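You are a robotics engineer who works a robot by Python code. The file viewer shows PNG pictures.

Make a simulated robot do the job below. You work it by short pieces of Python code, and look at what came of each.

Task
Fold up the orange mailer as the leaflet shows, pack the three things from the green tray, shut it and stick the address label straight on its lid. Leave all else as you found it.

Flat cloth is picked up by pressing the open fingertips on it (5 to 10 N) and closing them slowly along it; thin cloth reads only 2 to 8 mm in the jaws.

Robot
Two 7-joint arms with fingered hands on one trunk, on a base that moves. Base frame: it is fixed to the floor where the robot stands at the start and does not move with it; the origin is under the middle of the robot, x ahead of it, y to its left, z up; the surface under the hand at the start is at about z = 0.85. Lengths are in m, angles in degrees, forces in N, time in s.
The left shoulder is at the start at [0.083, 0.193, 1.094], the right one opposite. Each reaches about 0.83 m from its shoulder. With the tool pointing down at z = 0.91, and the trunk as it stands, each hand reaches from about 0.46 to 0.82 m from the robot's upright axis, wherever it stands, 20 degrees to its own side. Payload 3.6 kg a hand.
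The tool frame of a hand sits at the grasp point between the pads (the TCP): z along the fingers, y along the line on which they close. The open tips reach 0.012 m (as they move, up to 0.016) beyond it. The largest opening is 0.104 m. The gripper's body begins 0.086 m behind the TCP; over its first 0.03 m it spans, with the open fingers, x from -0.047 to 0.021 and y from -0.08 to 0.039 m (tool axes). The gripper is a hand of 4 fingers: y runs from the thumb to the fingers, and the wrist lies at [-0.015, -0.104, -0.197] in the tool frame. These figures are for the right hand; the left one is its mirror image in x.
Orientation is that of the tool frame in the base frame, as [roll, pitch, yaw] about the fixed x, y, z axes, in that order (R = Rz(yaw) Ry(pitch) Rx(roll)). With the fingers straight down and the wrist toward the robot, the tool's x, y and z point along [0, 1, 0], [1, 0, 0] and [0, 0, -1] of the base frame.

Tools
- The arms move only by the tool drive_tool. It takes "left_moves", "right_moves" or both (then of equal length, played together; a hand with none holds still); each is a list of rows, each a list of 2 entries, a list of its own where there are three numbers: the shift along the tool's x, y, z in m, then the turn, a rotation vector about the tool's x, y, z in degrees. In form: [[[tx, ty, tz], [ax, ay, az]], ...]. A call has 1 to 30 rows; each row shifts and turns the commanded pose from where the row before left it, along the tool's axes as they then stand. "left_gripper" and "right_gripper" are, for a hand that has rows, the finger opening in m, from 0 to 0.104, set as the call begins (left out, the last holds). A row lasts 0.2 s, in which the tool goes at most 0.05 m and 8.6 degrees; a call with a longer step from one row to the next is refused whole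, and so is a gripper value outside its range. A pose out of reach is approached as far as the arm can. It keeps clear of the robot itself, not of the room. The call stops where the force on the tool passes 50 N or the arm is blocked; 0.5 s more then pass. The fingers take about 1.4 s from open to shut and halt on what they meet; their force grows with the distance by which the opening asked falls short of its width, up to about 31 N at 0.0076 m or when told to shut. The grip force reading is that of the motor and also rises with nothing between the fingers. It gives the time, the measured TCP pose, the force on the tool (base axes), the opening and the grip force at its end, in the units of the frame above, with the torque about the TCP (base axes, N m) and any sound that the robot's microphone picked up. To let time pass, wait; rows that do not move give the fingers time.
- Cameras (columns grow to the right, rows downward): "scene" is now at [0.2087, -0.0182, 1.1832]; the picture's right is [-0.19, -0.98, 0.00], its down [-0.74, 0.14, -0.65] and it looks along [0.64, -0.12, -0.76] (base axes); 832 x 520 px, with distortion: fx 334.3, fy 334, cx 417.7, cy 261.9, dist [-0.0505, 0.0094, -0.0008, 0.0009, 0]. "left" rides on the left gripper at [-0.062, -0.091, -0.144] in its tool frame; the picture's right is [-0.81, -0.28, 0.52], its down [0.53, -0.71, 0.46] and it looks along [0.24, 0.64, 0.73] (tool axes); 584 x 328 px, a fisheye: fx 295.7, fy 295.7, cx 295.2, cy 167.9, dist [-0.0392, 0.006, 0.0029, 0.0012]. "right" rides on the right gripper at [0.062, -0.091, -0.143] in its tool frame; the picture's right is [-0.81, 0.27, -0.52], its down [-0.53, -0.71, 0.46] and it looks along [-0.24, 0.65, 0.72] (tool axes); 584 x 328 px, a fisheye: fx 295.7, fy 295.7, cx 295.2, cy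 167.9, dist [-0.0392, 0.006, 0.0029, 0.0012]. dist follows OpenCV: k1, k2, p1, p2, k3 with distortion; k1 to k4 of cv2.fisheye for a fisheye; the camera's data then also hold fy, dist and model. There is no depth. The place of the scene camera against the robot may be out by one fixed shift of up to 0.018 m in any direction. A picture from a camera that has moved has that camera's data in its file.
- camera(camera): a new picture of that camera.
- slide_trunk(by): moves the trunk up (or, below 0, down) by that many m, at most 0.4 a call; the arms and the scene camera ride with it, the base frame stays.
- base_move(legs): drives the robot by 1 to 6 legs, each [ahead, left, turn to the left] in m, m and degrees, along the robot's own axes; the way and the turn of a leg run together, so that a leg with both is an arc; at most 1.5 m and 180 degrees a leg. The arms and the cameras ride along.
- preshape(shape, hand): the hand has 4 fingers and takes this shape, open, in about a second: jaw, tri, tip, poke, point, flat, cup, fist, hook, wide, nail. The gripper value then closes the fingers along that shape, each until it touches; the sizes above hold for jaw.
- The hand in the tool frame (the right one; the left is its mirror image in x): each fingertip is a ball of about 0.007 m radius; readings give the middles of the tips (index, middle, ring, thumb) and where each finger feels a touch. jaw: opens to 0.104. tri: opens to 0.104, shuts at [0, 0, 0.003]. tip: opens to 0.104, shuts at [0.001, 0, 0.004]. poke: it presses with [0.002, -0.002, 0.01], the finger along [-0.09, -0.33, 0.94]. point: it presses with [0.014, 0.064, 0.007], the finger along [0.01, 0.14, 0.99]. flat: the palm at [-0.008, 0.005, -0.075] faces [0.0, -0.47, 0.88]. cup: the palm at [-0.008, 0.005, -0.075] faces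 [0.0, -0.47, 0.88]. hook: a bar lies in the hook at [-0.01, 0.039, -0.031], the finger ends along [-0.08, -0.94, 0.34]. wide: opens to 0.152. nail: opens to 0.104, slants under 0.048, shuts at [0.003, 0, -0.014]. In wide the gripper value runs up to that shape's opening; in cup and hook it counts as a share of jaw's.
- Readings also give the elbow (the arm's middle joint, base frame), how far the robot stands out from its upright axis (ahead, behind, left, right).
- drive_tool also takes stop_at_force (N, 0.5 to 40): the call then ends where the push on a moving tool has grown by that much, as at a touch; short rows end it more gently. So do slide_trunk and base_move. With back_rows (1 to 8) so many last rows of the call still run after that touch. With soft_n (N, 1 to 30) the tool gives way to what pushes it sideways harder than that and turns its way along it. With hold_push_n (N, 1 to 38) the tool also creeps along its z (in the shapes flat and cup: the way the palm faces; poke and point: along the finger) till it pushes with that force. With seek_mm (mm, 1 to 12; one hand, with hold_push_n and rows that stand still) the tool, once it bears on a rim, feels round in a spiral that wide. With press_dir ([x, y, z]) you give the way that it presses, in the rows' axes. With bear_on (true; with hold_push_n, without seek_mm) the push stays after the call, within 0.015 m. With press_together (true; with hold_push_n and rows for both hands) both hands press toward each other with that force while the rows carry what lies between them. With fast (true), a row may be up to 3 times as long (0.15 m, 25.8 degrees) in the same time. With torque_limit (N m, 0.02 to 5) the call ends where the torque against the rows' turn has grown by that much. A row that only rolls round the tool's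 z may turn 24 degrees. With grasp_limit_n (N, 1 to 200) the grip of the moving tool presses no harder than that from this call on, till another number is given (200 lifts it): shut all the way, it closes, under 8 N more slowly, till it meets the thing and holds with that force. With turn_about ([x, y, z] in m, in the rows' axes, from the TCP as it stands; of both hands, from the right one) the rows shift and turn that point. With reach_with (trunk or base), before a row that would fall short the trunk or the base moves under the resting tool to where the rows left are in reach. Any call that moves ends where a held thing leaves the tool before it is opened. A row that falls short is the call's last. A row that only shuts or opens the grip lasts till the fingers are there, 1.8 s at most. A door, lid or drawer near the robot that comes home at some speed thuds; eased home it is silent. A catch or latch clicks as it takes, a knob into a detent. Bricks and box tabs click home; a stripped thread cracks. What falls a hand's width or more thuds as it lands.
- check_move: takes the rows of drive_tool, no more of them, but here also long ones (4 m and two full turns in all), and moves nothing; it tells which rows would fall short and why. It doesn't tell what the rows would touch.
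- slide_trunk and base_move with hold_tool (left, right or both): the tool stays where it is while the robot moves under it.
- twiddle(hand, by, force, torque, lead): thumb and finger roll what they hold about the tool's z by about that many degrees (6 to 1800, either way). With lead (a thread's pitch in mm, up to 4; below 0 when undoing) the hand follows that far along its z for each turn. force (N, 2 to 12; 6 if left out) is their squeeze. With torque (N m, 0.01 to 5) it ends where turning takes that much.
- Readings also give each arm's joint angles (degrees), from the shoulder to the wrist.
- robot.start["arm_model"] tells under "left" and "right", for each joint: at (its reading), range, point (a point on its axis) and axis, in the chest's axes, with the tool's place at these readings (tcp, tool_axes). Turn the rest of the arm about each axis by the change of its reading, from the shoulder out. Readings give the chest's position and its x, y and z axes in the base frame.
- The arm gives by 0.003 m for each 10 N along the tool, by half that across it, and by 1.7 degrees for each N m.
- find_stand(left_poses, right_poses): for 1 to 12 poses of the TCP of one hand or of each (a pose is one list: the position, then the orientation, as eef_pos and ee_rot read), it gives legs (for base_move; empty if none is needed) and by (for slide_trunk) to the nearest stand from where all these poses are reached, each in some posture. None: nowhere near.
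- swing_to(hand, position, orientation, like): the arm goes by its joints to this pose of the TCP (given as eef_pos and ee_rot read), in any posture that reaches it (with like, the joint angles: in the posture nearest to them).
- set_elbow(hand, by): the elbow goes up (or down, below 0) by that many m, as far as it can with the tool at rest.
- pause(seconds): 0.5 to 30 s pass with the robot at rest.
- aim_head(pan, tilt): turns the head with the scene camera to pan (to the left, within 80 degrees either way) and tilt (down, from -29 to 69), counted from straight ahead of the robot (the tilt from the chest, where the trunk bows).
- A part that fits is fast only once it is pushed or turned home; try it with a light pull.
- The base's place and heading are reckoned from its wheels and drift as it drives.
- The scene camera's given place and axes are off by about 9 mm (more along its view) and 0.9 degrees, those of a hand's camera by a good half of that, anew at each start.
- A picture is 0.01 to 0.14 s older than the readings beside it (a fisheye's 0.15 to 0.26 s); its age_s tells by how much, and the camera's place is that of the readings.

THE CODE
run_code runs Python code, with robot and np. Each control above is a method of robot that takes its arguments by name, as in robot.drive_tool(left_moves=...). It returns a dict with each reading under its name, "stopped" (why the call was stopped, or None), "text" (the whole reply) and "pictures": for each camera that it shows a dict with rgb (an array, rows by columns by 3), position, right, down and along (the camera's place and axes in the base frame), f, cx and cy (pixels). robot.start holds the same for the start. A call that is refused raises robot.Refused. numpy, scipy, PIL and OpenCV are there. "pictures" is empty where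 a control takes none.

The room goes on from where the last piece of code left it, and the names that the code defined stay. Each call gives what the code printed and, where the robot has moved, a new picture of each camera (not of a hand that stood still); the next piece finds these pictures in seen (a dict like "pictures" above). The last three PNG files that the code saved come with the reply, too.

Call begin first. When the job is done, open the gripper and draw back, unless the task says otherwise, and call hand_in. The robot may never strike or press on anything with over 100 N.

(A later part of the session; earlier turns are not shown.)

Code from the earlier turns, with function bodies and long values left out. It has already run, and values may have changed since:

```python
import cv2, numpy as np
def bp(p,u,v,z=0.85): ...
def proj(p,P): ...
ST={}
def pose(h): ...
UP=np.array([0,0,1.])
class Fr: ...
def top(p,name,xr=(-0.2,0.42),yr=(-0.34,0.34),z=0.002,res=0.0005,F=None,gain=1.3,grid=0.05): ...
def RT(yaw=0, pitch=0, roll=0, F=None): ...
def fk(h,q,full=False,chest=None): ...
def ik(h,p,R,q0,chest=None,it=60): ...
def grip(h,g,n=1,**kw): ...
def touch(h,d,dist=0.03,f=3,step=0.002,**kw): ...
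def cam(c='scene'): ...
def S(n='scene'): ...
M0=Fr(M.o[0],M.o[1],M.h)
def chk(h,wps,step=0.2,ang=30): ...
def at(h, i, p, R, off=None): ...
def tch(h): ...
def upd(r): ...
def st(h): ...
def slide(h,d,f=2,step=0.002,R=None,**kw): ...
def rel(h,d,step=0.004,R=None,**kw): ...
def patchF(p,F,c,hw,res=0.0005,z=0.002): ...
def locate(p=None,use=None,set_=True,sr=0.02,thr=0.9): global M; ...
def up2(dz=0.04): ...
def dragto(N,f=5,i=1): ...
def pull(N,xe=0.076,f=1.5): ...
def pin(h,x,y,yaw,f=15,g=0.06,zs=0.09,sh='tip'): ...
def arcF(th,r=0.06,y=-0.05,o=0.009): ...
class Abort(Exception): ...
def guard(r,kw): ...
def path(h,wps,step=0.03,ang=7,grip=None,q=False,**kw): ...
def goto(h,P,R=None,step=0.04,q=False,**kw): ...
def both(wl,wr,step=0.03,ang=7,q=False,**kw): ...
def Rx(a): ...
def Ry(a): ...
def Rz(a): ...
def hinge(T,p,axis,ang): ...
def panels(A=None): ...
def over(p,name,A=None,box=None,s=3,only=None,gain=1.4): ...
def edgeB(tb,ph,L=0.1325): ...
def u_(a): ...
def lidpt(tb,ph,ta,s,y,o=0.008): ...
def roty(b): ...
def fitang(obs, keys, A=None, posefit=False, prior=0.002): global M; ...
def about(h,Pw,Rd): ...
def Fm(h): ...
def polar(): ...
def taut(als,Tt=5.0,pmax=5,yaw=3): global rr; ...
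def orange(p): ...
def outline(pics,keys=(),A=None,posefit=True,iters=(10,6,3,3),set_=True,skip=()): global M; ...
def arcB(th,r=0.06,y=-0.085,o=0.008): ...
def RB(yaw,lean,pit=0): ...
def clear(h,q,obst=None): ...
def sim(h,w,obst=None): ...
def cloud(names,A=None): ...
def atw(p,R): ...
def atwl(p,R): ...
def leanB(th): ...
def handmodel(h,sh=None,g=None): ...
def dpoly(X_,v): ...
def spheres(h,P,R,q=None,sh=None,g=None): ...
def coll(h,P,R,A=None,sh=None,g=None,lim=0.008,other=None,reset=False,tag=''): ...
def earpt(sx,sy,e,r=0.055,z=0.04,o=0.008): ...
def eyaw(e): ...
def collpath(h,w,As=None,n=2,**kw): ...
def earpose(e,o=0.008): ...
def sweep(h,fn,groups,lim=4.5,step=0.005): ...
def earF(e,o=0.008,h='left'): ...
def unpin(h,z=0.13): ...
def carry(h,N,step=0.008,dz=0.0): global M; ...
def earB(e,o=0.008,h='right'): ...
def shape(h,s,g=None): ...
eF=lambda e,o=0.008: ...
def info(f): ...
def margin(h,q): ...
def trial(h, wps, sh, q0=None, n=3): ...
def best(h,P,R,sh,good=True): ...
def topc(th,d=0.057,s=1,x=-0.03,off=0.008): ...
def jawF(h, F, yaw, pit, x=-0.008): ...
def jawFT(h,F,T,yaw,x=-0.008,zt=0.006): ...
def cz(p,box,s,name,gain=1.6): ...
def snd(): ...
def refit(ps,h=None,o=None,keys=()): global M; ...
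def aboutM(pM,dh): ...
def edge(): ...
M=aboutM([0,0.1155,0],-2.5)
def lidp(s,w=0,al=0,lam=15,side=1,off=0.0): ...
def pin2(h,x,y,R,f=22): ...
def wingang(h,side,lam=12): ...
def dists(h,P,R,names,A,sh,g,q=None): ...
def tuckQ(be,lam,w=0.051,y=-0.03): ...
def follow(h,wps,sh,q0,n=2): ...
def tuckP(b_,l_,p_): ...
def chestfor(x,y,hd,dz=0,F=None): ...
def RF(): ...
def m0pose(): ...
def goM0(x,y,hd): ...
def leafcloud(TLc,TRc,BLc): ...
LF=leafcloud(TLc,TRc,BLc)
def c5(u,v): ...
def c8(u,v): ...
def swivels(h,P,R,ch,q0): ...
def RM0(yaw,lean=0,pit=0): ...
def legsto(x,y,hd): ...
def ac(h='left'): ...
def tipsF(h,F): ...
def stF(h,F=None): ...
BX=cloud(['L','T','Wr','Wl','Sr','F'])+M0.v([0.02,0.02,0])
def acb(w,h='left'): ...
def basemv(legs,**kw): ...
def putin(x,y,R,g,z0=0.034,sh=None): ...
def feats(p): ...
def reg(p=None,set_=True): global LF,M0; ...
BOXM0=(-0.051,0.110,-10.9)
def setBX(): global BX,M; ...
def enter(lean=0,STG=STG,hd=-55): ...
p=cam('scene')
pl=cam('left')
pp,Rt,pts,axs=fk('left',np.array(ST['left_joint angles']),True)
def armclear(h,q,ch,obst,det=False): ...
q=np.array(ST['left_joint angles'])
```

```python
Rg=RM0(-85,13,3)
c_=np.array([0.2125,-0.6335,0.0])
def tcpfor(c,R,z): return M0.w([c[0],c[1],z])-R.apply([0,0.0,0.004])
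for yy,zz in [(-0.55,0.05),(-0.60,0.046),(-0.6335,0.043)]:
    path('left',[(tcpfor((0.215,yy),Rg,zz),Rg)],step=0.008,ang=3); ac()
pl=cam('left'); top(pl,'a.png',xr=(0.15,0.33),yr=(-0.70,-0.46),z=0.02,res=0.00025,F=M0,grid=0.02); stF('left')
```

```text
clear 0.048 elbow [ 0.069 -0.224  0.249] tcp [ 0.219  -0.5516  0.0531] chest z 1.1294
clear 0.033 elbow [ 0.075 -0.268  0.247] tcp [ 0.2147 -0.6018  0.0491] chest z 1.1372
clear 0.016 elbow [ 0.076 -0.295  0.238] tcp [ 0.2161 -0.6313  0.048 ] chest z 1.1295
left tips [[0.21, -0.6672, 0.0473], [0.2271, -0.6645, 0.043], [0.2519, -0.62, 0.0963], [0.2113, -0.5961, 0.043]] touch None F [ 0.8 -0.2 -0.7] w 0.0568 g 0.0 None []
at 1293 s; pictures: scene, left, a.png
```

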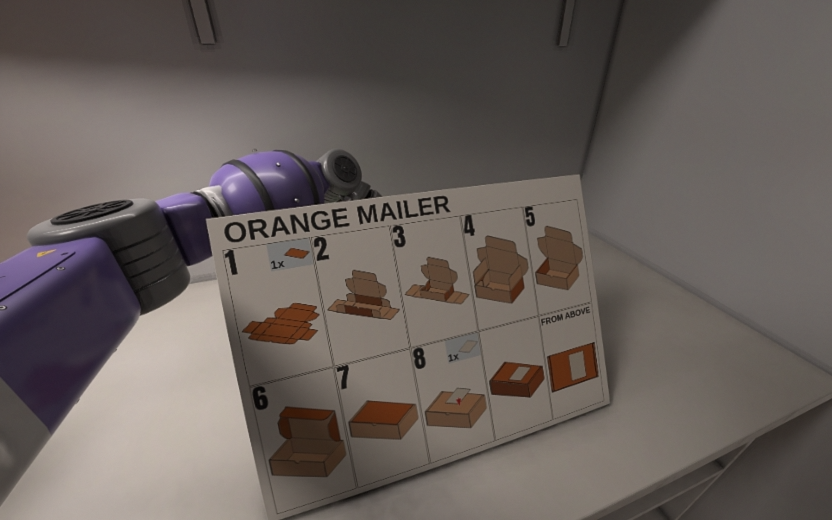

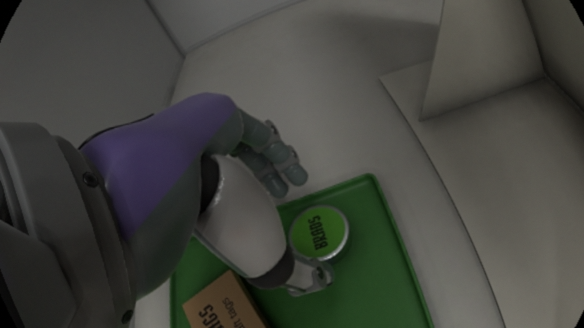

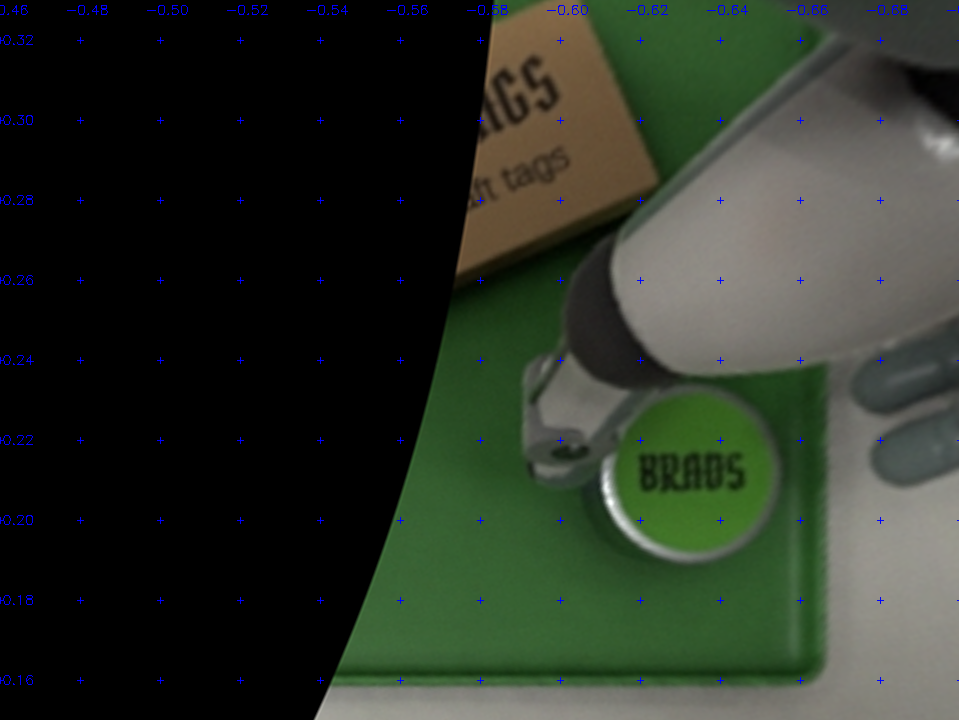

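```python
p0,R0=pose('left')
path('left',[(p0+M0.v([-0.002,-0.001,-0.016]),Rg)],step=0.004); ac()
touch('left',(0,0,-1),0.013,2.5,0.0015); stF('left'); ac()
grip('left',0.0,5,grasp_limit_n=14); stF('left')
p0,R0=pose('left'); path('left',[(p0+UP*0.012,Rg),(p0+M0.v([0.003,0.025,0.026]),Rg)],step=0.004); stF('left'); ac()
```

```text
clear 0.018 elbow [ 0.075 -0.298  0.231] tcp [ 0.2146 -0.6315  0.0322] chest z 1.1295
left tips [[0.2068, -0.6685, 0.0202], [0.2239, -0.6658, 0.0157], [0.2493, -0.6217, 0.0689], [0.2082, -0.5974, 0.0162]] touch None F [0.2 0.  0.1] w 0.0568 g 0.0 None []
clear 0.019 elbow [ 0.074 -0.298  0.226] tcp [ 0.2129 -0.6326  0.021 ] chest z 1.1295
left tips [[0.2055, -0.6587, 0.0203], [0.2226, -0.6572, 0.0168], [0.2509, -0.6215, 0.0785], [0.2097, -0.6048, 0.0167]] touch [[0.2066, -0.654, 0.0193], [0.2215, -0.6525, 0.0152], None, [0.2105, -0.6095, 0.0164]] F [ 0.1  0.  -0.1] w 0.0371 g 13.9 None []
left tips [[0.2088, -0.6342, 0.0442], [0.2258, -0.6327, 0.0407], [0.2542, -0.5987, 0.1026], [0.213, -0.5804, 0.0406]] touch [[0.2094, -0.6301, 0.0436], [0.2249, -0.6278, 0.04], None, [0.2138, -0.5859, 0.0399]] F [-0.5  0.4 -1.2] w 0.0371 g 13.7 None []
clear 0.031 elbow [ 0.075 -0.274  0.236] tcp [ 0.2161 -0.6083  0.0449] chest z 1.1295
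at 1301 s; pictures: scene, left
```

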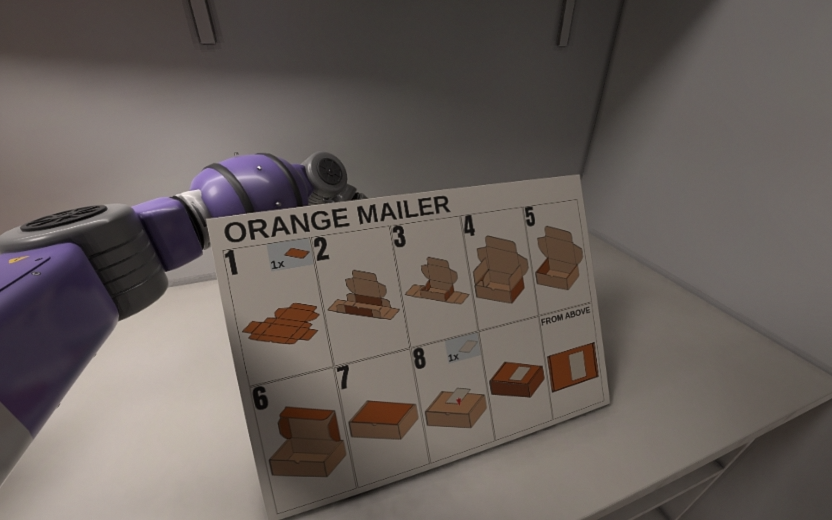

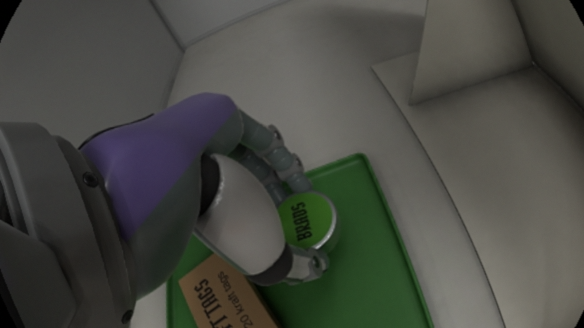

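```python
def leave(lean=10):
    path('left',[(M0.w([0.225,-0.53,0.06]),RM0(-84,lean,0)),(M0.w([0.235,-0.45,0.07]),RM0(-80,lean,0))],step=0.012); ac()
    basemv(legsto(-0.5,-0.335,-55))
    w=[(M0.w([0.2,-0.37,0.09]),RM0(-70,lean,0)),(M0.w([0.21,-0.30,0.11]),RM0(-62,lean,0))]; acb(w)
    return w
w=leave()
stF('left')
```

```text
clear 0.089 elbow [ 0.046 -0.154  0.263] tcp [ 0.2336 -0.45    0.0714] chest z 1.1295
base [ -0.5    -0.333 -54.883] None []
leaf 0.048 box 0.063 err 0.000 [-0.03 -0.12  0.28]
leaf 0.087 box 0.050 err 0.000 [-0.06 -0.09  0.29]
left tips [[0.1704, -0.4737, 0.0683], [0.1855, -0.4713, 0.0652], [0.2092, -0.4394, 0.131], [0.1687, -0.42, 0.0685]] touch [[0.1706, -0.4692, 0.0676], [0.1832, -0.4665, 0.0642], None, [0.1702, -0.4246, 0.0676]] F [-0.6  0.4 -0.2] w 0.0364 g 13.6 None []
at 1306 s; pictures: scene, right, left
```

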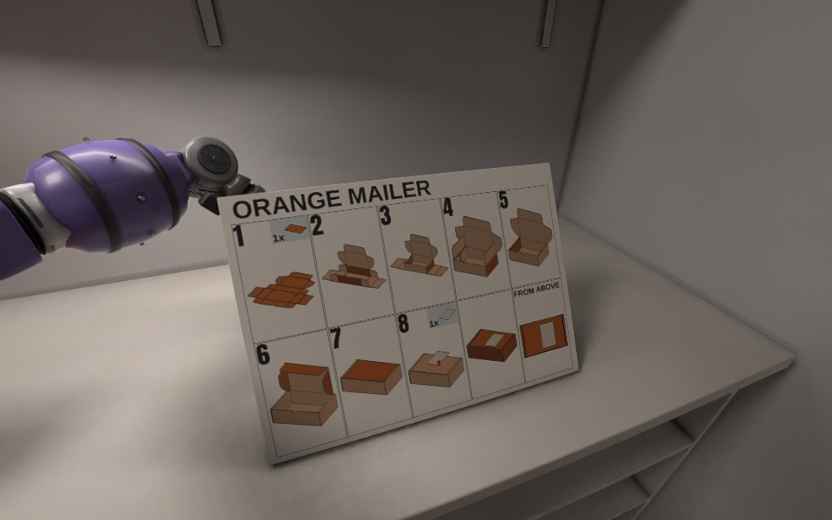

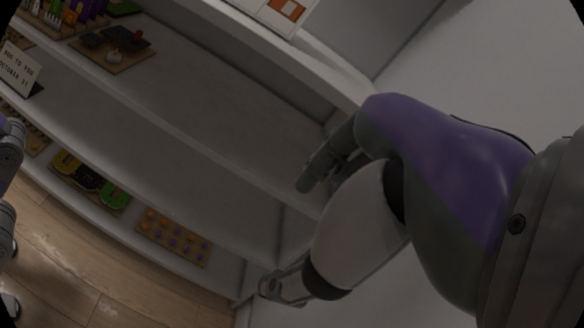

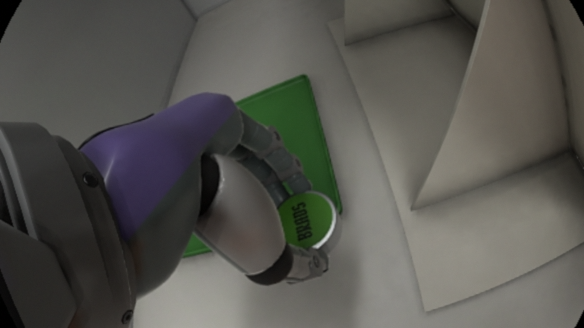

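```python
Rr1=RM0(-68,13,3)
w=[(M0.w([0.21,-0.37,0.07]),Rr1),(M0.w([0.21,-0.34,0.035]),Rr1)]; acb(w); path('left',w,step=0.012)
touch('left',(0,0,-1),0.025,2,0.0015); stF('left')
tt=[M0.l(pose('left')[0]+pose('left')[1].apply(t)) for t in ST['left_touch'] if t is not None]
c_=(tt[-1]+np.mean(tt[:-1],0))/2; print(c_)
grip('left',0.06,3)
Ru=RM0(-68,0,0)
path('left',[(tcpfor(c_,Ru,0.016),Ru)],step=0.003,ang=3)
touch('left',(0,0,-1),0.007,2,0.001); stF('left')
grip('left',0.0,5,grasp_limit_n=14); stF('left')
p0,R0=pose('left'); path('left',[(p0+UP*0.03,Ru)],step=0.006); stF('left')
```

```text
leaf 0.053 box 0.067 err 0.000 [-0.03 -0.12  0.27]
leaf 0.102 box 0.060 err 0.000 [-0.04 -0.11  0.27]
left tips [[0.2099, -0.3678, 0.0139], [0.2256, -0.3608, 0.0106], [0.2445, -0.3239, 0.0753], [0.1984, -0.3142, 0.0144]] touch [[0.2096, -0.3615, 0.0141], [0.2223, -0.3566, 0.0096], None, [0.2001, -0.3188, 0.0134]] F [0.1 1.4 0.2] w 0.0359 g 13.7 stopped in row 15 (left hand): the force on the tool changed by as much as was asked; the commanded pose now lies on the row's line, as far along as the tool got []
[ 0.208  -0.339   0.0126]
left tips [[0.2155, -0.3755, 0.0099], [0.2308, -0.3696, 0.0085], [0.23, -0.3218, 0.07], [0.1957, -0.3031, 0.0116]] touch None F [-0.7  0.7  0.7] w 0.0607 g 0.0 None []
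left tips [[0.2111, -0.3645, 0.0096], [0.2265, -0.3577, 0.0103], [0.2302, -0.3234, 0.0774], [0.1996, -0.3111, 0.0102]] touch [[0.2108, -0.3597, 0.0092], [0.2235, -0.3537, 0.0109], None, [0.2014, -0.3162, 0.0095]] F [ 0.  -0.  -0.1] w 0.0362 g 14.4 None []
left tips [[0.2095, -0.3661, 0.0385], [0.225, -0.3593, 0.0392], [0.2295, -0.3257, 0.1086], [0.1983, -0.3126, 0.0386]] touch [[0.2094, -0.3604, 0.0389], [0.2224, -0.3551, 0.0383], None, [0.2004, -0.3181, 0.0384]] F [-0.3  0.1 -0.4] w 0.0358 g 14.2 None []
at 1322 s; pictures: scene, left
```

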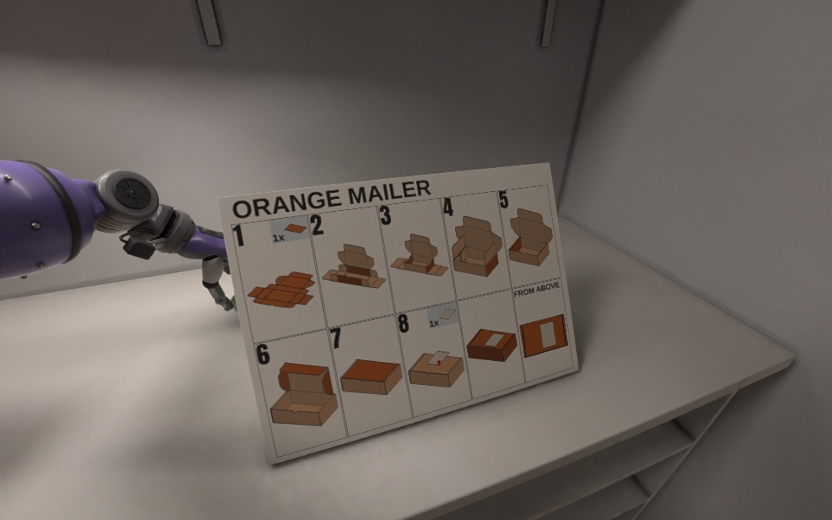

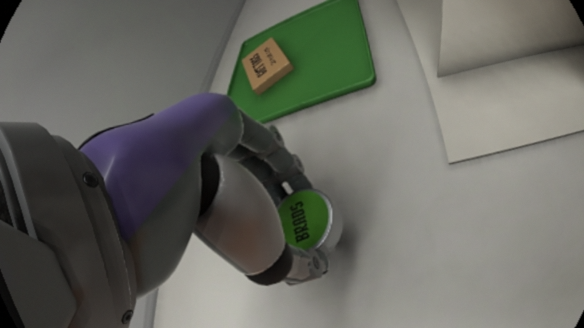

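```python
def tobox():
    w=[(M0.w([0.2,-0.295,0.11]),RM0(-62,0,0))]; acb(w); path('left',w,step=0.015)
    basemv(legsto(-0.58,-0.335,-55))
    w=[(M0.w([0.12,-0.25,0.16]),RM0(-55,0,0))]; acb(w); path('left',w,step=0.015)
    basemv(legsto(-0.78,-0.30,-55))
    basemv(legsto(-0.78,-0.12,-55)[:1]+[[0,0,44]])
    F_=RF(); path('left',[(F_.w([0.33,0.30,0.2]),RT(-45,0,F=F_))],step=0.025)
    basemv(legsto(-0.60,0.0,-11))
    upd(robot.aim_head(pan=8,tilt=28))
    p=cam('scene'); reg(p); setBX(); refit([p]); over(p,'o.png'); print(M0.l(M.o),M.h-M0.h); st('left')
tobox()
```

```text
leaf 0.106 box 0.052 err 0.000 [-0.09 -0.06  0.32]
base [ -0.581  -0.338 -54.783] None []
leaf 0.090 box 0.081 err 0.000 [-0.19 -0.04  0.33]
base [ -0.779  -0.3   -55.083] None []
base [ -0.774  -0.119 -11.083] None []
base [ -0.599   0.005 -11.083] None []
matches 282 inl 207 med 0.62 shift at TL [-0.0036 -0.0002] dh -0.64
{} pose [-2.  -1.1  0.2] n [313] med 0.4
{} pose [-0. -0.  0.] n [313] med 0.4
{} pose [-0. -0.  0.] n [313] med 0.4
[ 0.5018 -0.1881  0.85  ] 6.23
box (146, 192, 429, 511) scale 3
[-0.0531  0.1093  0.    ] -10.710321817225346
left tips [[-0.1739, 0.0704, 0.1971], [-0.2055, 0.1144, 0.1972]] touch [[-0.1757, 0.0746, 0.1976], [-0.1673, 0.0851, 0.1962], None, [-0.2022, 0.1105, 0.1965]] F [-0.2  0.6 -0.7] w 0.0348 g 13.7 |  []
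at 1342 s; pictures: scene, right, left, o.png
```

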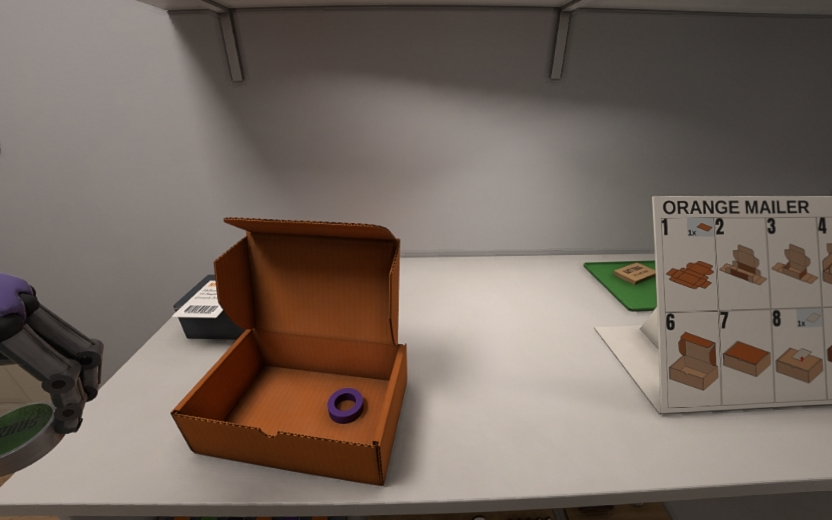

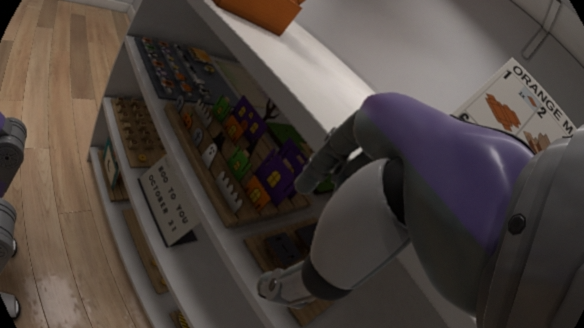

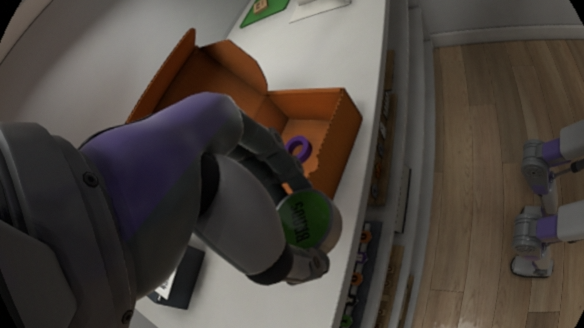

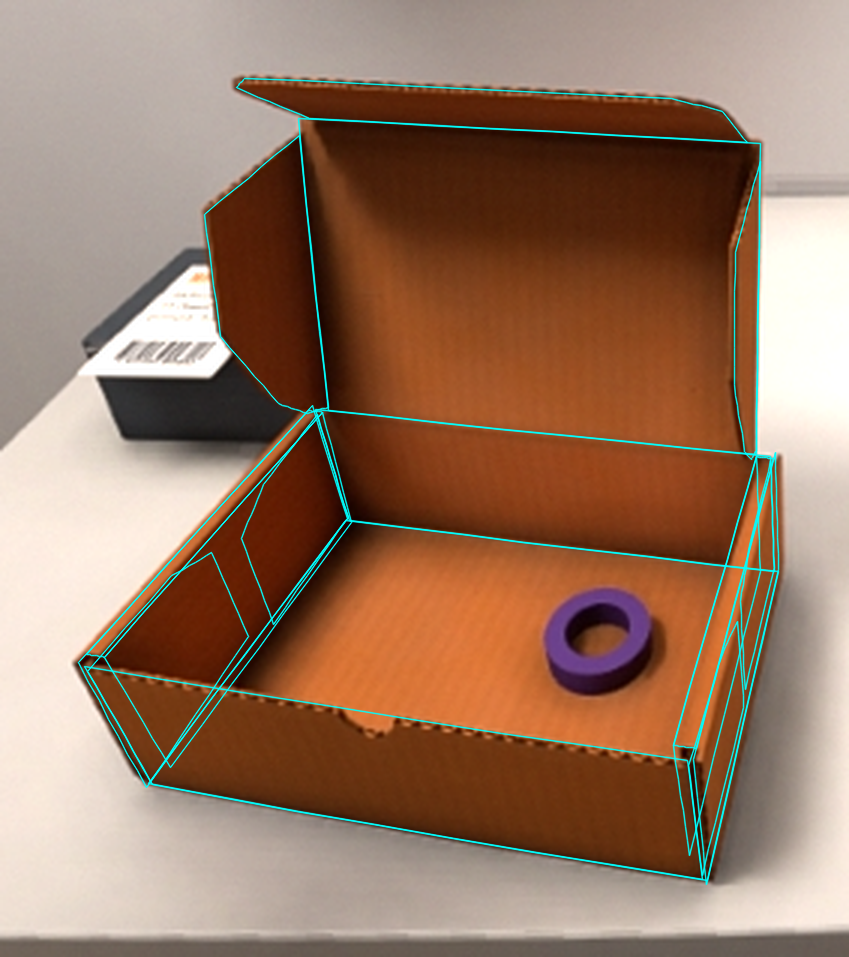

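```python
print(M.l(bp(S('scene'),146+597/3,192+631/3,0.85+0.018)))
Rq=RB(-82,0,0)
w=[(M.w([-0.07,-0.01,0.15]),Rq),(M.w([-0.036,-0.048,0.11]),Rq),(M.w([-0.033,-0.048,0.03]),Rq)]
collpath('left',w,lim=0.006,g=0.056); chk('left',w)
path('left',w,step=0.015); st('left')
touch('left',(0,0,-1),0.02,2,0.0015); st('left')
rel('left',(0.012,0,0.001),step=0.003); st('left')
grip('left',0.054,3); st('left')
path('left',[(M.w([-0.022,-0.047,0.05]),Rq),(M.w([-0.028,-0.04,0.11]),Rq),(M.w([-0.08,0.02,0.17]),Rq),(M.w([-0.16,0.12,0.2]),RT(-45))],step=0.02)
```

```text
[ 0.0138 -0.0479  0.018 ]
0:0.5 ikerr 0.000 lim j4 21 | 
0:1.0 ikerr 0.000 lim j6 25 | 
1:0.5 ikerr 0.000 lim j6 27 | 
1:1.0 ikerr 0.000 lim j6 29 | 
2:0.5 ikerr 0.000 lim j6 33 | 
2:1.0 ikerr 0.000 lim j6 37 | Ir:middle 5
every row is in reach
left fingertips at the last pose, as now bent (base frame): [[0.472, -0.265, 0.876], [0.488, -0.261, 0.876], [0.497, -0.23, 0.946], [0.467, -0.212, 0.877]]
left tips [[-0.0382, -0.0757, 0.0274], [-0.0363, -0.022, 0.0272]] touch [[-0.0379, -0.0713, 0.0269], [-0.0238, -0.0684, 0.0265], None, [-0.0368, -0.0269, 0.0261]] F [ 0.4  0.7 -0.6] w 0.0348 g 13.8 |  []
left tips [[-0.0378, -0.0739, 0.012], [-0.0359, -0.0202, 0.0118]] touch [[-0.037, -0.0697, 0.0114], [-0.0228, -0.0669, 0.0112], None, [-0.0361, -0.0259, 0.0109]] F [-0.5  0.4  0.7] w 0.0351 g 13.4 | stopped in row 12 (left hand): the force on the tool changed []
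left tips [[-0.0249, -0.0735, 0.0151], [-0.023, -0.0198, 0.0149]] touch [[-0.0247, -0.0698, 0.0146], [-0.0098, -0.0663, 0.0152], None, [-0.0233, -0.0251, 0.0139]] F [ 0.1 -0.4  0.3] w 0.0351 g 14.0 |  []
left tips [[-0.0253, -0.0832, 0.0133], [-0.0256, -0.0131, 0.0149]] touch [None, None, None, None] F [-0.1 -0.1 -0.2] w 0.0538 g 0.0 |  []
at 1356 s; pictures: scene, left
```

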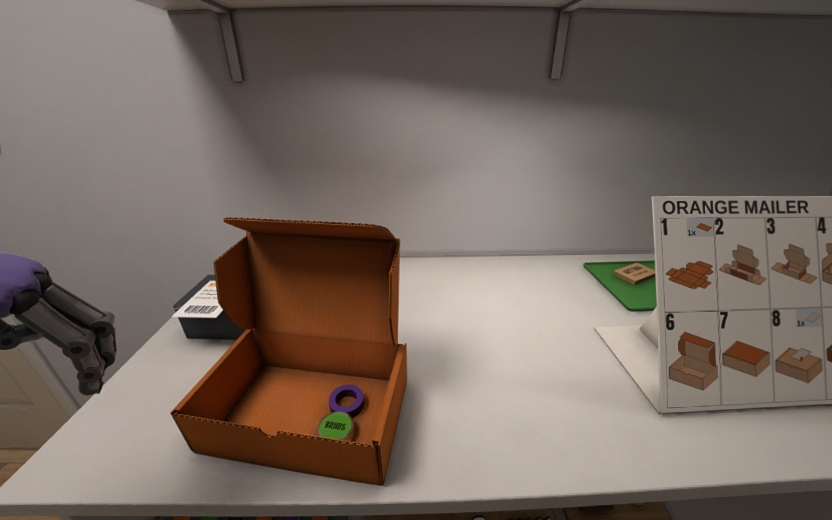

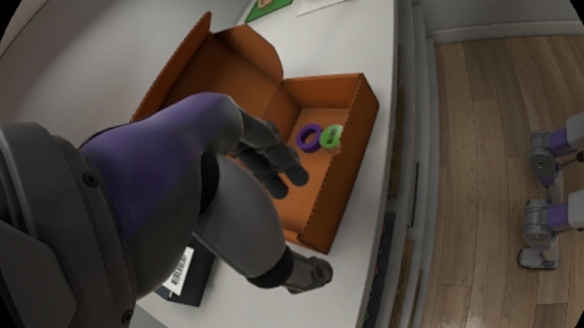

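```python
BOXM0=(-0.053,0.109,-10.7)
F_=RF()
path('left',[(F_.w([0.27,0.49,0.18]),RT(2,0,F=F_))],step=0.03)
basemv(legsto(-0.78,-0.15,-11)[:1]+[[0,0,-44]])
basemv(legsto(-0.70,-0.31,-55))
r=upd(robot.aim_head(pan=35,tilt=22))
reg(); setBX(); print(m0pose())
shape('left','jaw',0.104)
enter()
r=upd(robot.aim_head(pan=35,tilt=32)); p=cam('scene'); reg(p); setBX(); ac(); print(m0pose())
w=[(M0.w([0.24,-0.49,0.07]),RM0(-50,0,0))]; acb(w); path('left',w,step=0.015)
pl=cam('left'); top(pl,'a.png',xr=(0.2,0.38),yr=(-0.70,-0.46),z=0.015,res=0.00025,F=M0,grid=0.02)
```

```text
base [ -0.786  -0.152 -54.34 ] None []
base [ -0.696  -0.313 -54.44 ] None []
matches 380 inl 276 med 0.53 shift at TL [-0.0005  0.0101] dh 1.53
[ -0.694  -0.302 -55.97 ]
leaf 0.124 box 0.136 err 0.000 [-0.33 -0.    0.35]
clear 0.123 elbow [-0.33  -0.004  0.352] tcp [-0.0303 -0.2416  0.15  ] chest z 1.1305
base [ -0.577  -0.336 -54.97 ] None []
leaf 0.094 box 0.075 err 0.000 [-0.15 -0.07  0.31]
clear 0.114 elbow [-0.154 -0.073  0.314] tcp [ 0.1508 -0.2789  0.119 ] chest z 1.1299
base [ -0.498  -0.337 -55.07 ] None []
leaf 0.068 box 0.056 err 0.000 [-0.04 -0.11  0.29]
clear 0.066 elbow [-0.04  -0.11   0.286] tcp [ 0.2111 -0.3872  0.0811] chest z 1.1285
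base [ -0.432  -0.337 -55.07 ] None []
leaf 0.070 box 0.071 err 0.000 [ 0.05 -0.14  0.26]
clear 0.069 elbow [ 0.046 -0.145  0.263] tcp [ 0.2341 -0.4719  0.066 ] chest z 1.1298
matches 309 inl 222 med 0.72 shift at TL [0.0044 0.0003] dh -0.17
clear 0.066 elbow [ 0.041 -0.145  0.263] tcp [ 0.2307 -0.4709  0.0661] chest z 1.1298
[ -0.436  -0.339 -54.899]
leaf 0.028 box 0.075 err 0.000 [ 0.04 -0.15  0.26]
at 1383 s; pictures: scene, right, left, a.png
```

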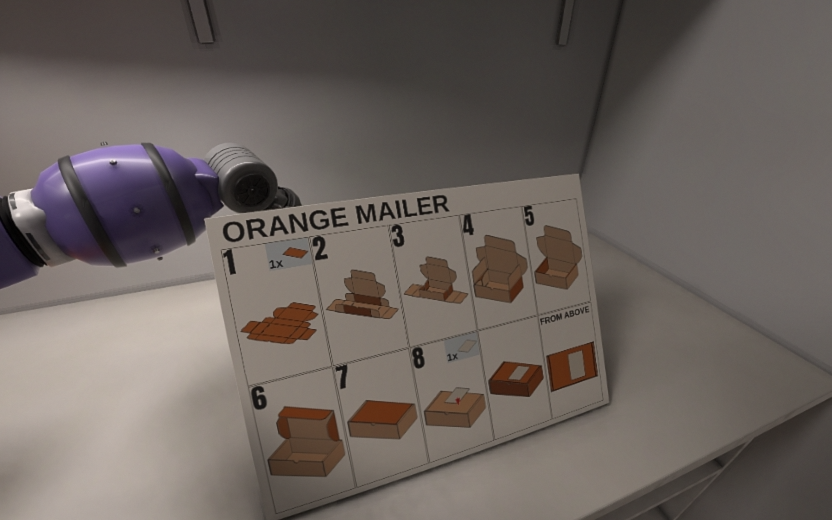

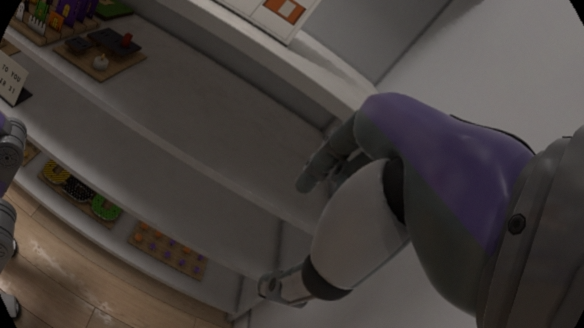

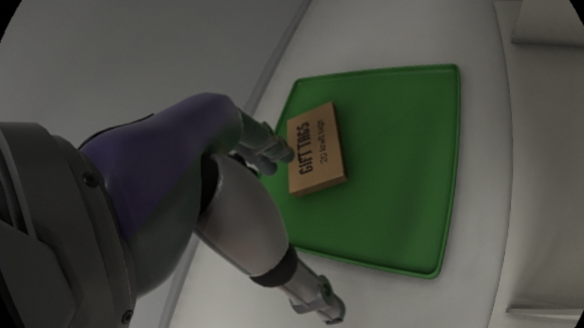

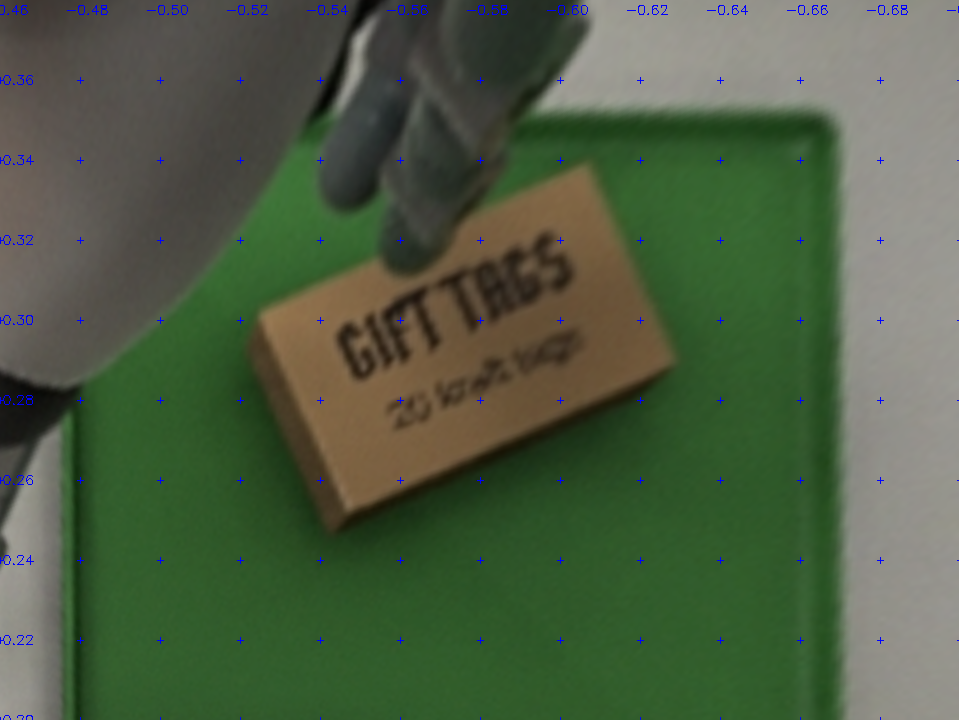

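```python
Rg=RM0(-65.3,0,0); c_=(0.2955,-0.577)
w=[(M0.w([0.27,-0.52,0.06]),Rg),(tcpfor(c_,Rg,0.04),Rg)]; acb(w+[(tcpfor(c_,Rg,0.012),Rg)])
shape('left','tri',0.104)
path('left',w,step=0.01); ac(); stF('left')
pl=cam('left'); top(pl,'a.png',xr=(0.2,0.38),yr=(-0.70,-0.46),z=0.015,res=0.00025,F=M0,grid=0.02)
```

```text
leaf 0.033 box 0.087 err 0.000 [ 0.06 -0.19  0.24]
leaf 0.038 box 0.137 err 0.000 [ 0.07 -0.26  0.22]
leaf 0.039 box 0.190 err 0.000 [ 0.07 -0.26  0.21]
clear 0.037 elbow [ 0.071 -0.259  0.219] tcp [ 0.2933 -0.5758  0.0438] chest z 1.1314
left tips [[0.3098, -0.6328, 0.0406], [0.3255, -0.6255, 0.0394], [0.3122, -0.5586, 0.0987], [0.2682, -0.5221, 0.0421]] touch None F [-0.4  0.3 -0.9] w 0.1024 g 0.1 None []
at 1389 s; pictures: scene, left, a.png
```

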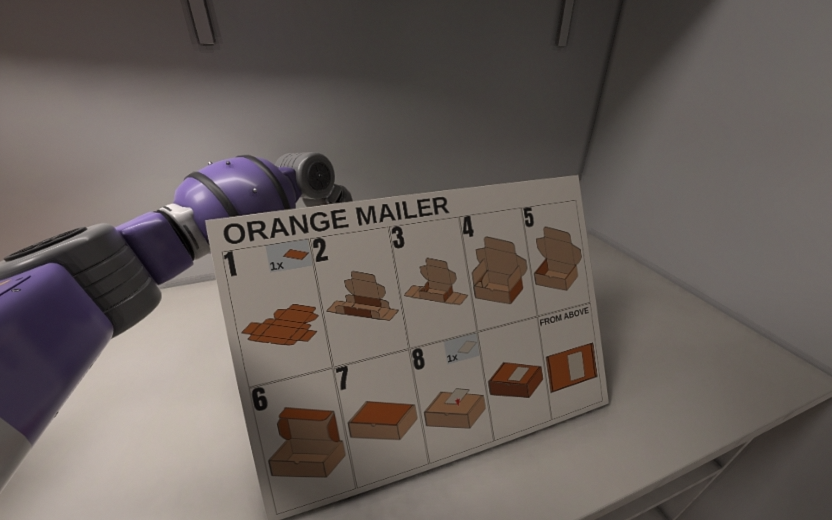

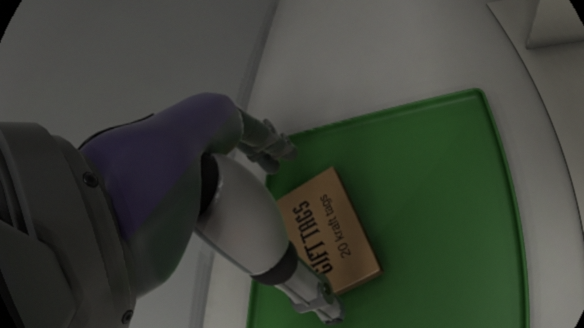

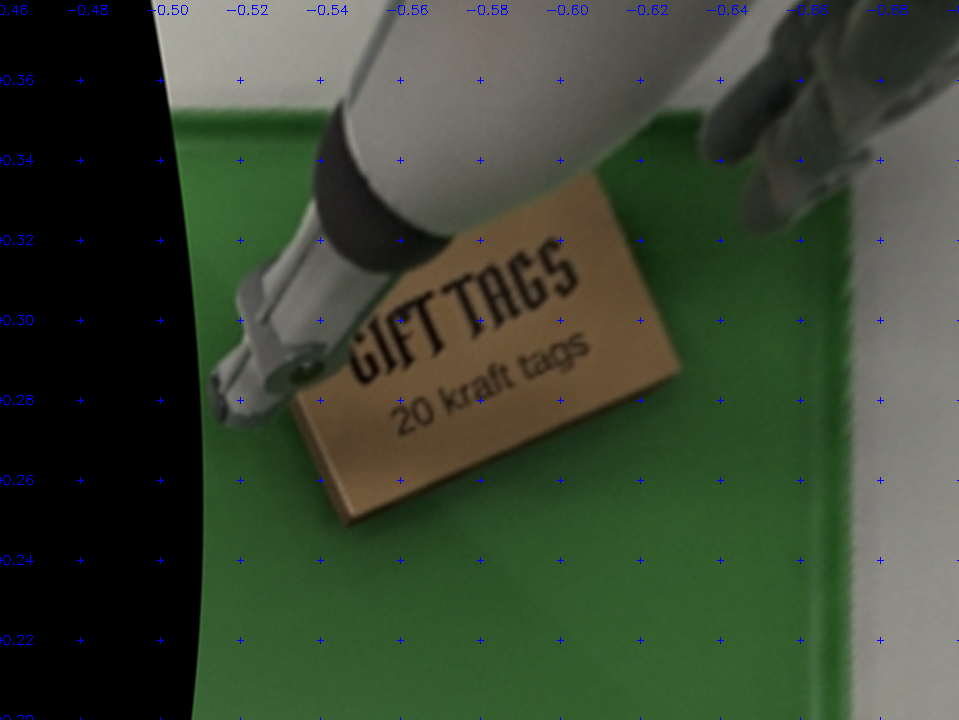

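```python
p0,R0=pose('left')
path('left',[(p0+M0.v([0.001,-0.002,-0.017]),Rg)],step=0.004)
touch('left',(0,0,-1),0.015,2,0.001); stF('left'); ac()
grip('left',0.07,5,grasp_limit_n=12,hold_push_n=2.0); stF('left')
p0,R0=pose('left'); path('left',[(p0+UP*0.02,Rg)],step=0.004); stF('left')
```

```text
left tips [[0.3098, -0.6359, 0.0118], [0.3256, -0.6286, 0.0106], [0.3121, -0.5616, 0.0698], [0.2682, -0.5252, 0.0131]] touch [None, [0.33, -0.6303, 0.0035], None, None] F [-0.   0.2  1.1] w 0.1024 g 0.1 stopped in row 14 (left hand): the force on the tool changed by as much as was asked; the commanded pose now lies on the row's line, as far along as the tool got []
clear 0.044 elbow [ 0.069 -0.262  0.208] tcp [ 0.2934 -0.5789  0.0149] chest z 1.1314
left tips [[0.3054, -0.6276, 0.0106], [0.3228, -0.6202, 0.0112], [0.3134, -0.5644, 0.0793], [0.2722, -0.5339, 0.0113]] touch [[0.3042, -0.6232, 0.0106], [0.3218, -0.6172, 0.0074], None, [0.2746, -0.538, 0.014]] F [ 0.5 -0.5  2. ] w 0.0844 g 11.5 None []
left tips [[0.3049, -0.627, 0.0308], [0.3212, -0.62, 0.0316], [0.3131, -0.5633, 0.1007], [0.2718, -0.5333, 0.0317]] touch [[0.303, -0.6229, 0.031], [0.3197, -0.6157, 0.0321], None, [0.2749, -0.538, 0.0342]] F [ 0.8 -0.4 -0.1] w 0.0845 g 11.5 None []
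at 1397 s; pictures: scene, left
```

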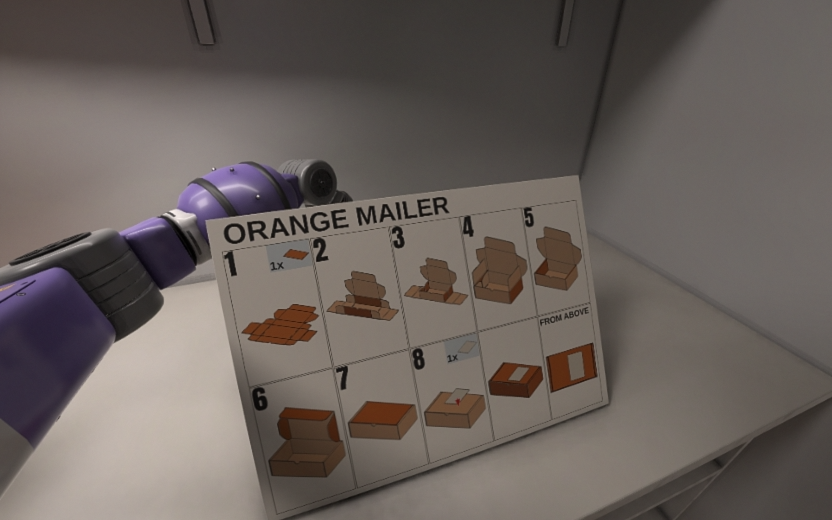

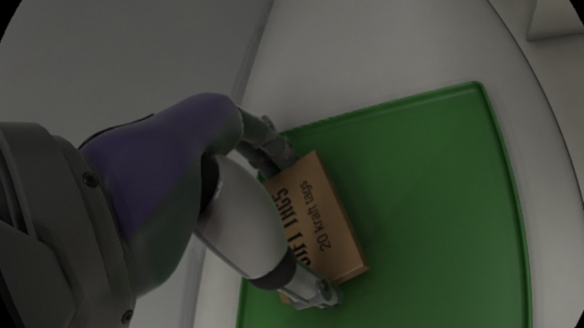

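```python
path('left',[(M0.w([0.27,-0.52,0.06]),RM0(-70,0,0)),(M0.w([0.245,-0.45,0.07]),RM0(-75,0,0))],step=0.012); ac(); stF('left')
basemv(legsto(-0.5,-0.335,-55))
w=[(M0.w([0.21,-0.36,0.06]),RM0(-68,0,0))]; acb(w); path('left',w,step=0.012); stF('left')
r=upd(robot.pause(seconds=5)); stF('left')
pl=cam('left')
```

```text
clear 0.077 elbow [ 0.035 -0.134  0.271] tcp [ 0.2464 -0.4507  0.0703] chest z 1.1314
left tips [[0.2511, -0.5003, 0.0666], [0.2662, -0.496, 0.0662], [0.2694, -0.4401, 0.1365], [0.2327, -0.4026, 0.0673]] touch [[0.2497, -0.4958, 0.0657], [0.2676, -0.4901, 0.0662], None, [0.2341, -0.4069, 0.0688]] F [-0.3 -0.1 -0.5] w 0.0834 g 12.0 None []
base [ -0.507  -0.333 -54.799] None []
leaf 0.038 box 0.059 err 0.000 [-0.05 -0.1   0.3 ]
left tips [[0.2195, -0.4074, 0.0571], [0.2341, -0.4014, 0.0567], [0.2308, -0.3454, 0.127], [0.1904, -0.3123, 0.0576]] touch [[0.2171, -0.4026, 0.0565], [0.2345, -0.3953, 0.0564], None, [0.1929, -0.3162, 0.0593]] F [-0.   0.2  0. ] w 0.0834 g 11.2 None []
left tips [[0.2195, -0.4075, 0.057], [0.2362, -0.4008, 0.0569], [0.2308, -0.3456, 0.127], [0.1909, -0.3113, 0.058]] touch [[0.2181, -0.4033, 0.0562], [0.235, -0.3963, 0.0567], None, [0.1931, -0.3171, 0.0601]] F [ 0.   0.1 -0.3] w 0.0828 g 12.0 None []
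at 1408 s; pictures: scene, right, left
```

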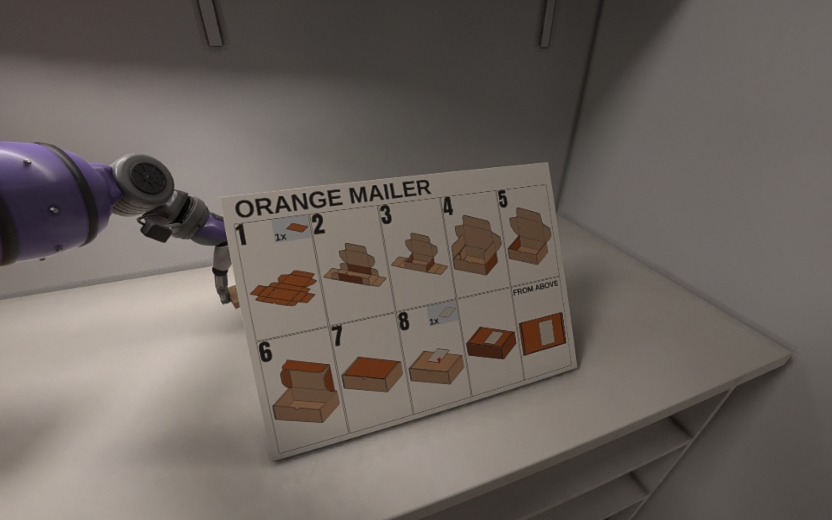

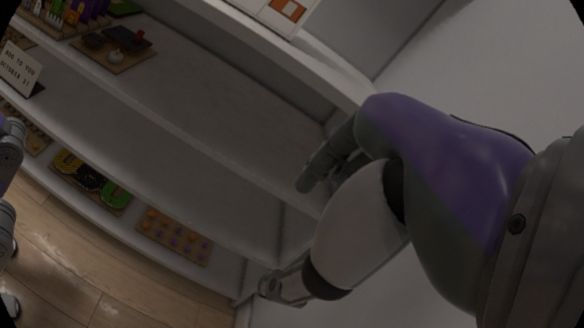

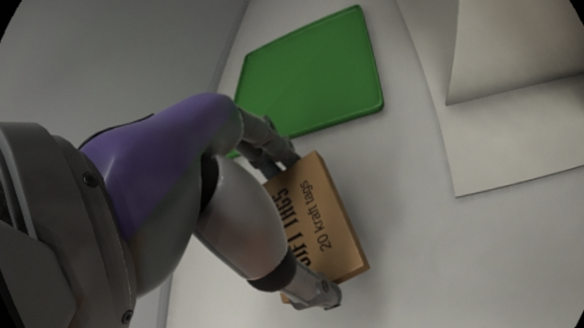

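```python
tobox()
for x_,y_,yaw in [(-0.012,0.036,-75),(-0.008,0.036,-68),(-0.005,0.034,-60)]:
    coll('left',M.w([x_,y_,0.013]),RT(yaw),g=0.1,lim=0.012,reset=True,tag=str((x_,y_,yaw)))
p=cam('scene'); top(p,'a.png',xr=(-0.1,0.1),yr=(-0.13,0.13),z=0.019,res=0.0003,grid=0.02)
```

```text
leaf 0.089 box 0.062 err 0.000 [-0.09 -0.06  0.34]
base [ -0.577  -0.335 -54.899] None []
leaf 0.095 box 0.085 err 0.000 [-0.2  -0.05  0.36]
base [ -0.782  -0.3   -54.599] None []
base [ -0.781  -0.114 -10.899] None []
base [ -0.601  -0.006 -10.399] None []
matches 294 inl 220 med 0.66 shift at TL [-0.0024 -0.0056] dh -0.73
{} pose [0.6 0.7 0.5] n [315] med 0.46
{} pose [-0.   0.1  0. ] n [313] med 0.41
{} pose [-0. -0.  0.] n [313] med 0.41
[ 0.498  -0.1852  0.85  ] 7.42
box (147, 193, 428, 509) scale 3
[-0.0522  0.1097  0.    ] -10.153811530612098
left tips [[-0.1627, 0.0509, 0.1973], [-0.2279, 0.1274, 0.1977]] touch [[-0.166, 0.054, 0.1969], [-0.1545, 0.0674, 0.1975], None, [-0.2233, 0.1227, 0.1994]] F [ 0.5 -0.2 -0.6] w 0.0824 g 11.5 |  []
(-0.012, 0.036, -75) ikerr 0.000 lim j6 34 | base:index2 1,thumb2 1,middle 1 ; eFl:thumb 11,thumb2 11 ; Sl:thumb 11,thumb2 11 ; Il:thumb 3,thumb2 3 ; Wl:cuff 7 ; table:index2 3,thumb2 3,middle 3
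(-0.008, 0.036, -68) ikerr 0.000 lim j6 37 | base:index2 1,thumb2 1,middle 1 ; Il:thumb 5,thumb2 5 ; Wl:cuff 10 ; table:index2 3,thumb2 3,middle 3
(-0.005, 0.034, -60) ikerr 0.000 lim j6 41 | base:index2 1,thumb2 1,middle 1 ; Il:thumb 11,thumb2 11 ; table:index2 3,thumb2 3,middle 3
at 1426 s; pictures: scene, right, left, o.png, a.png
```

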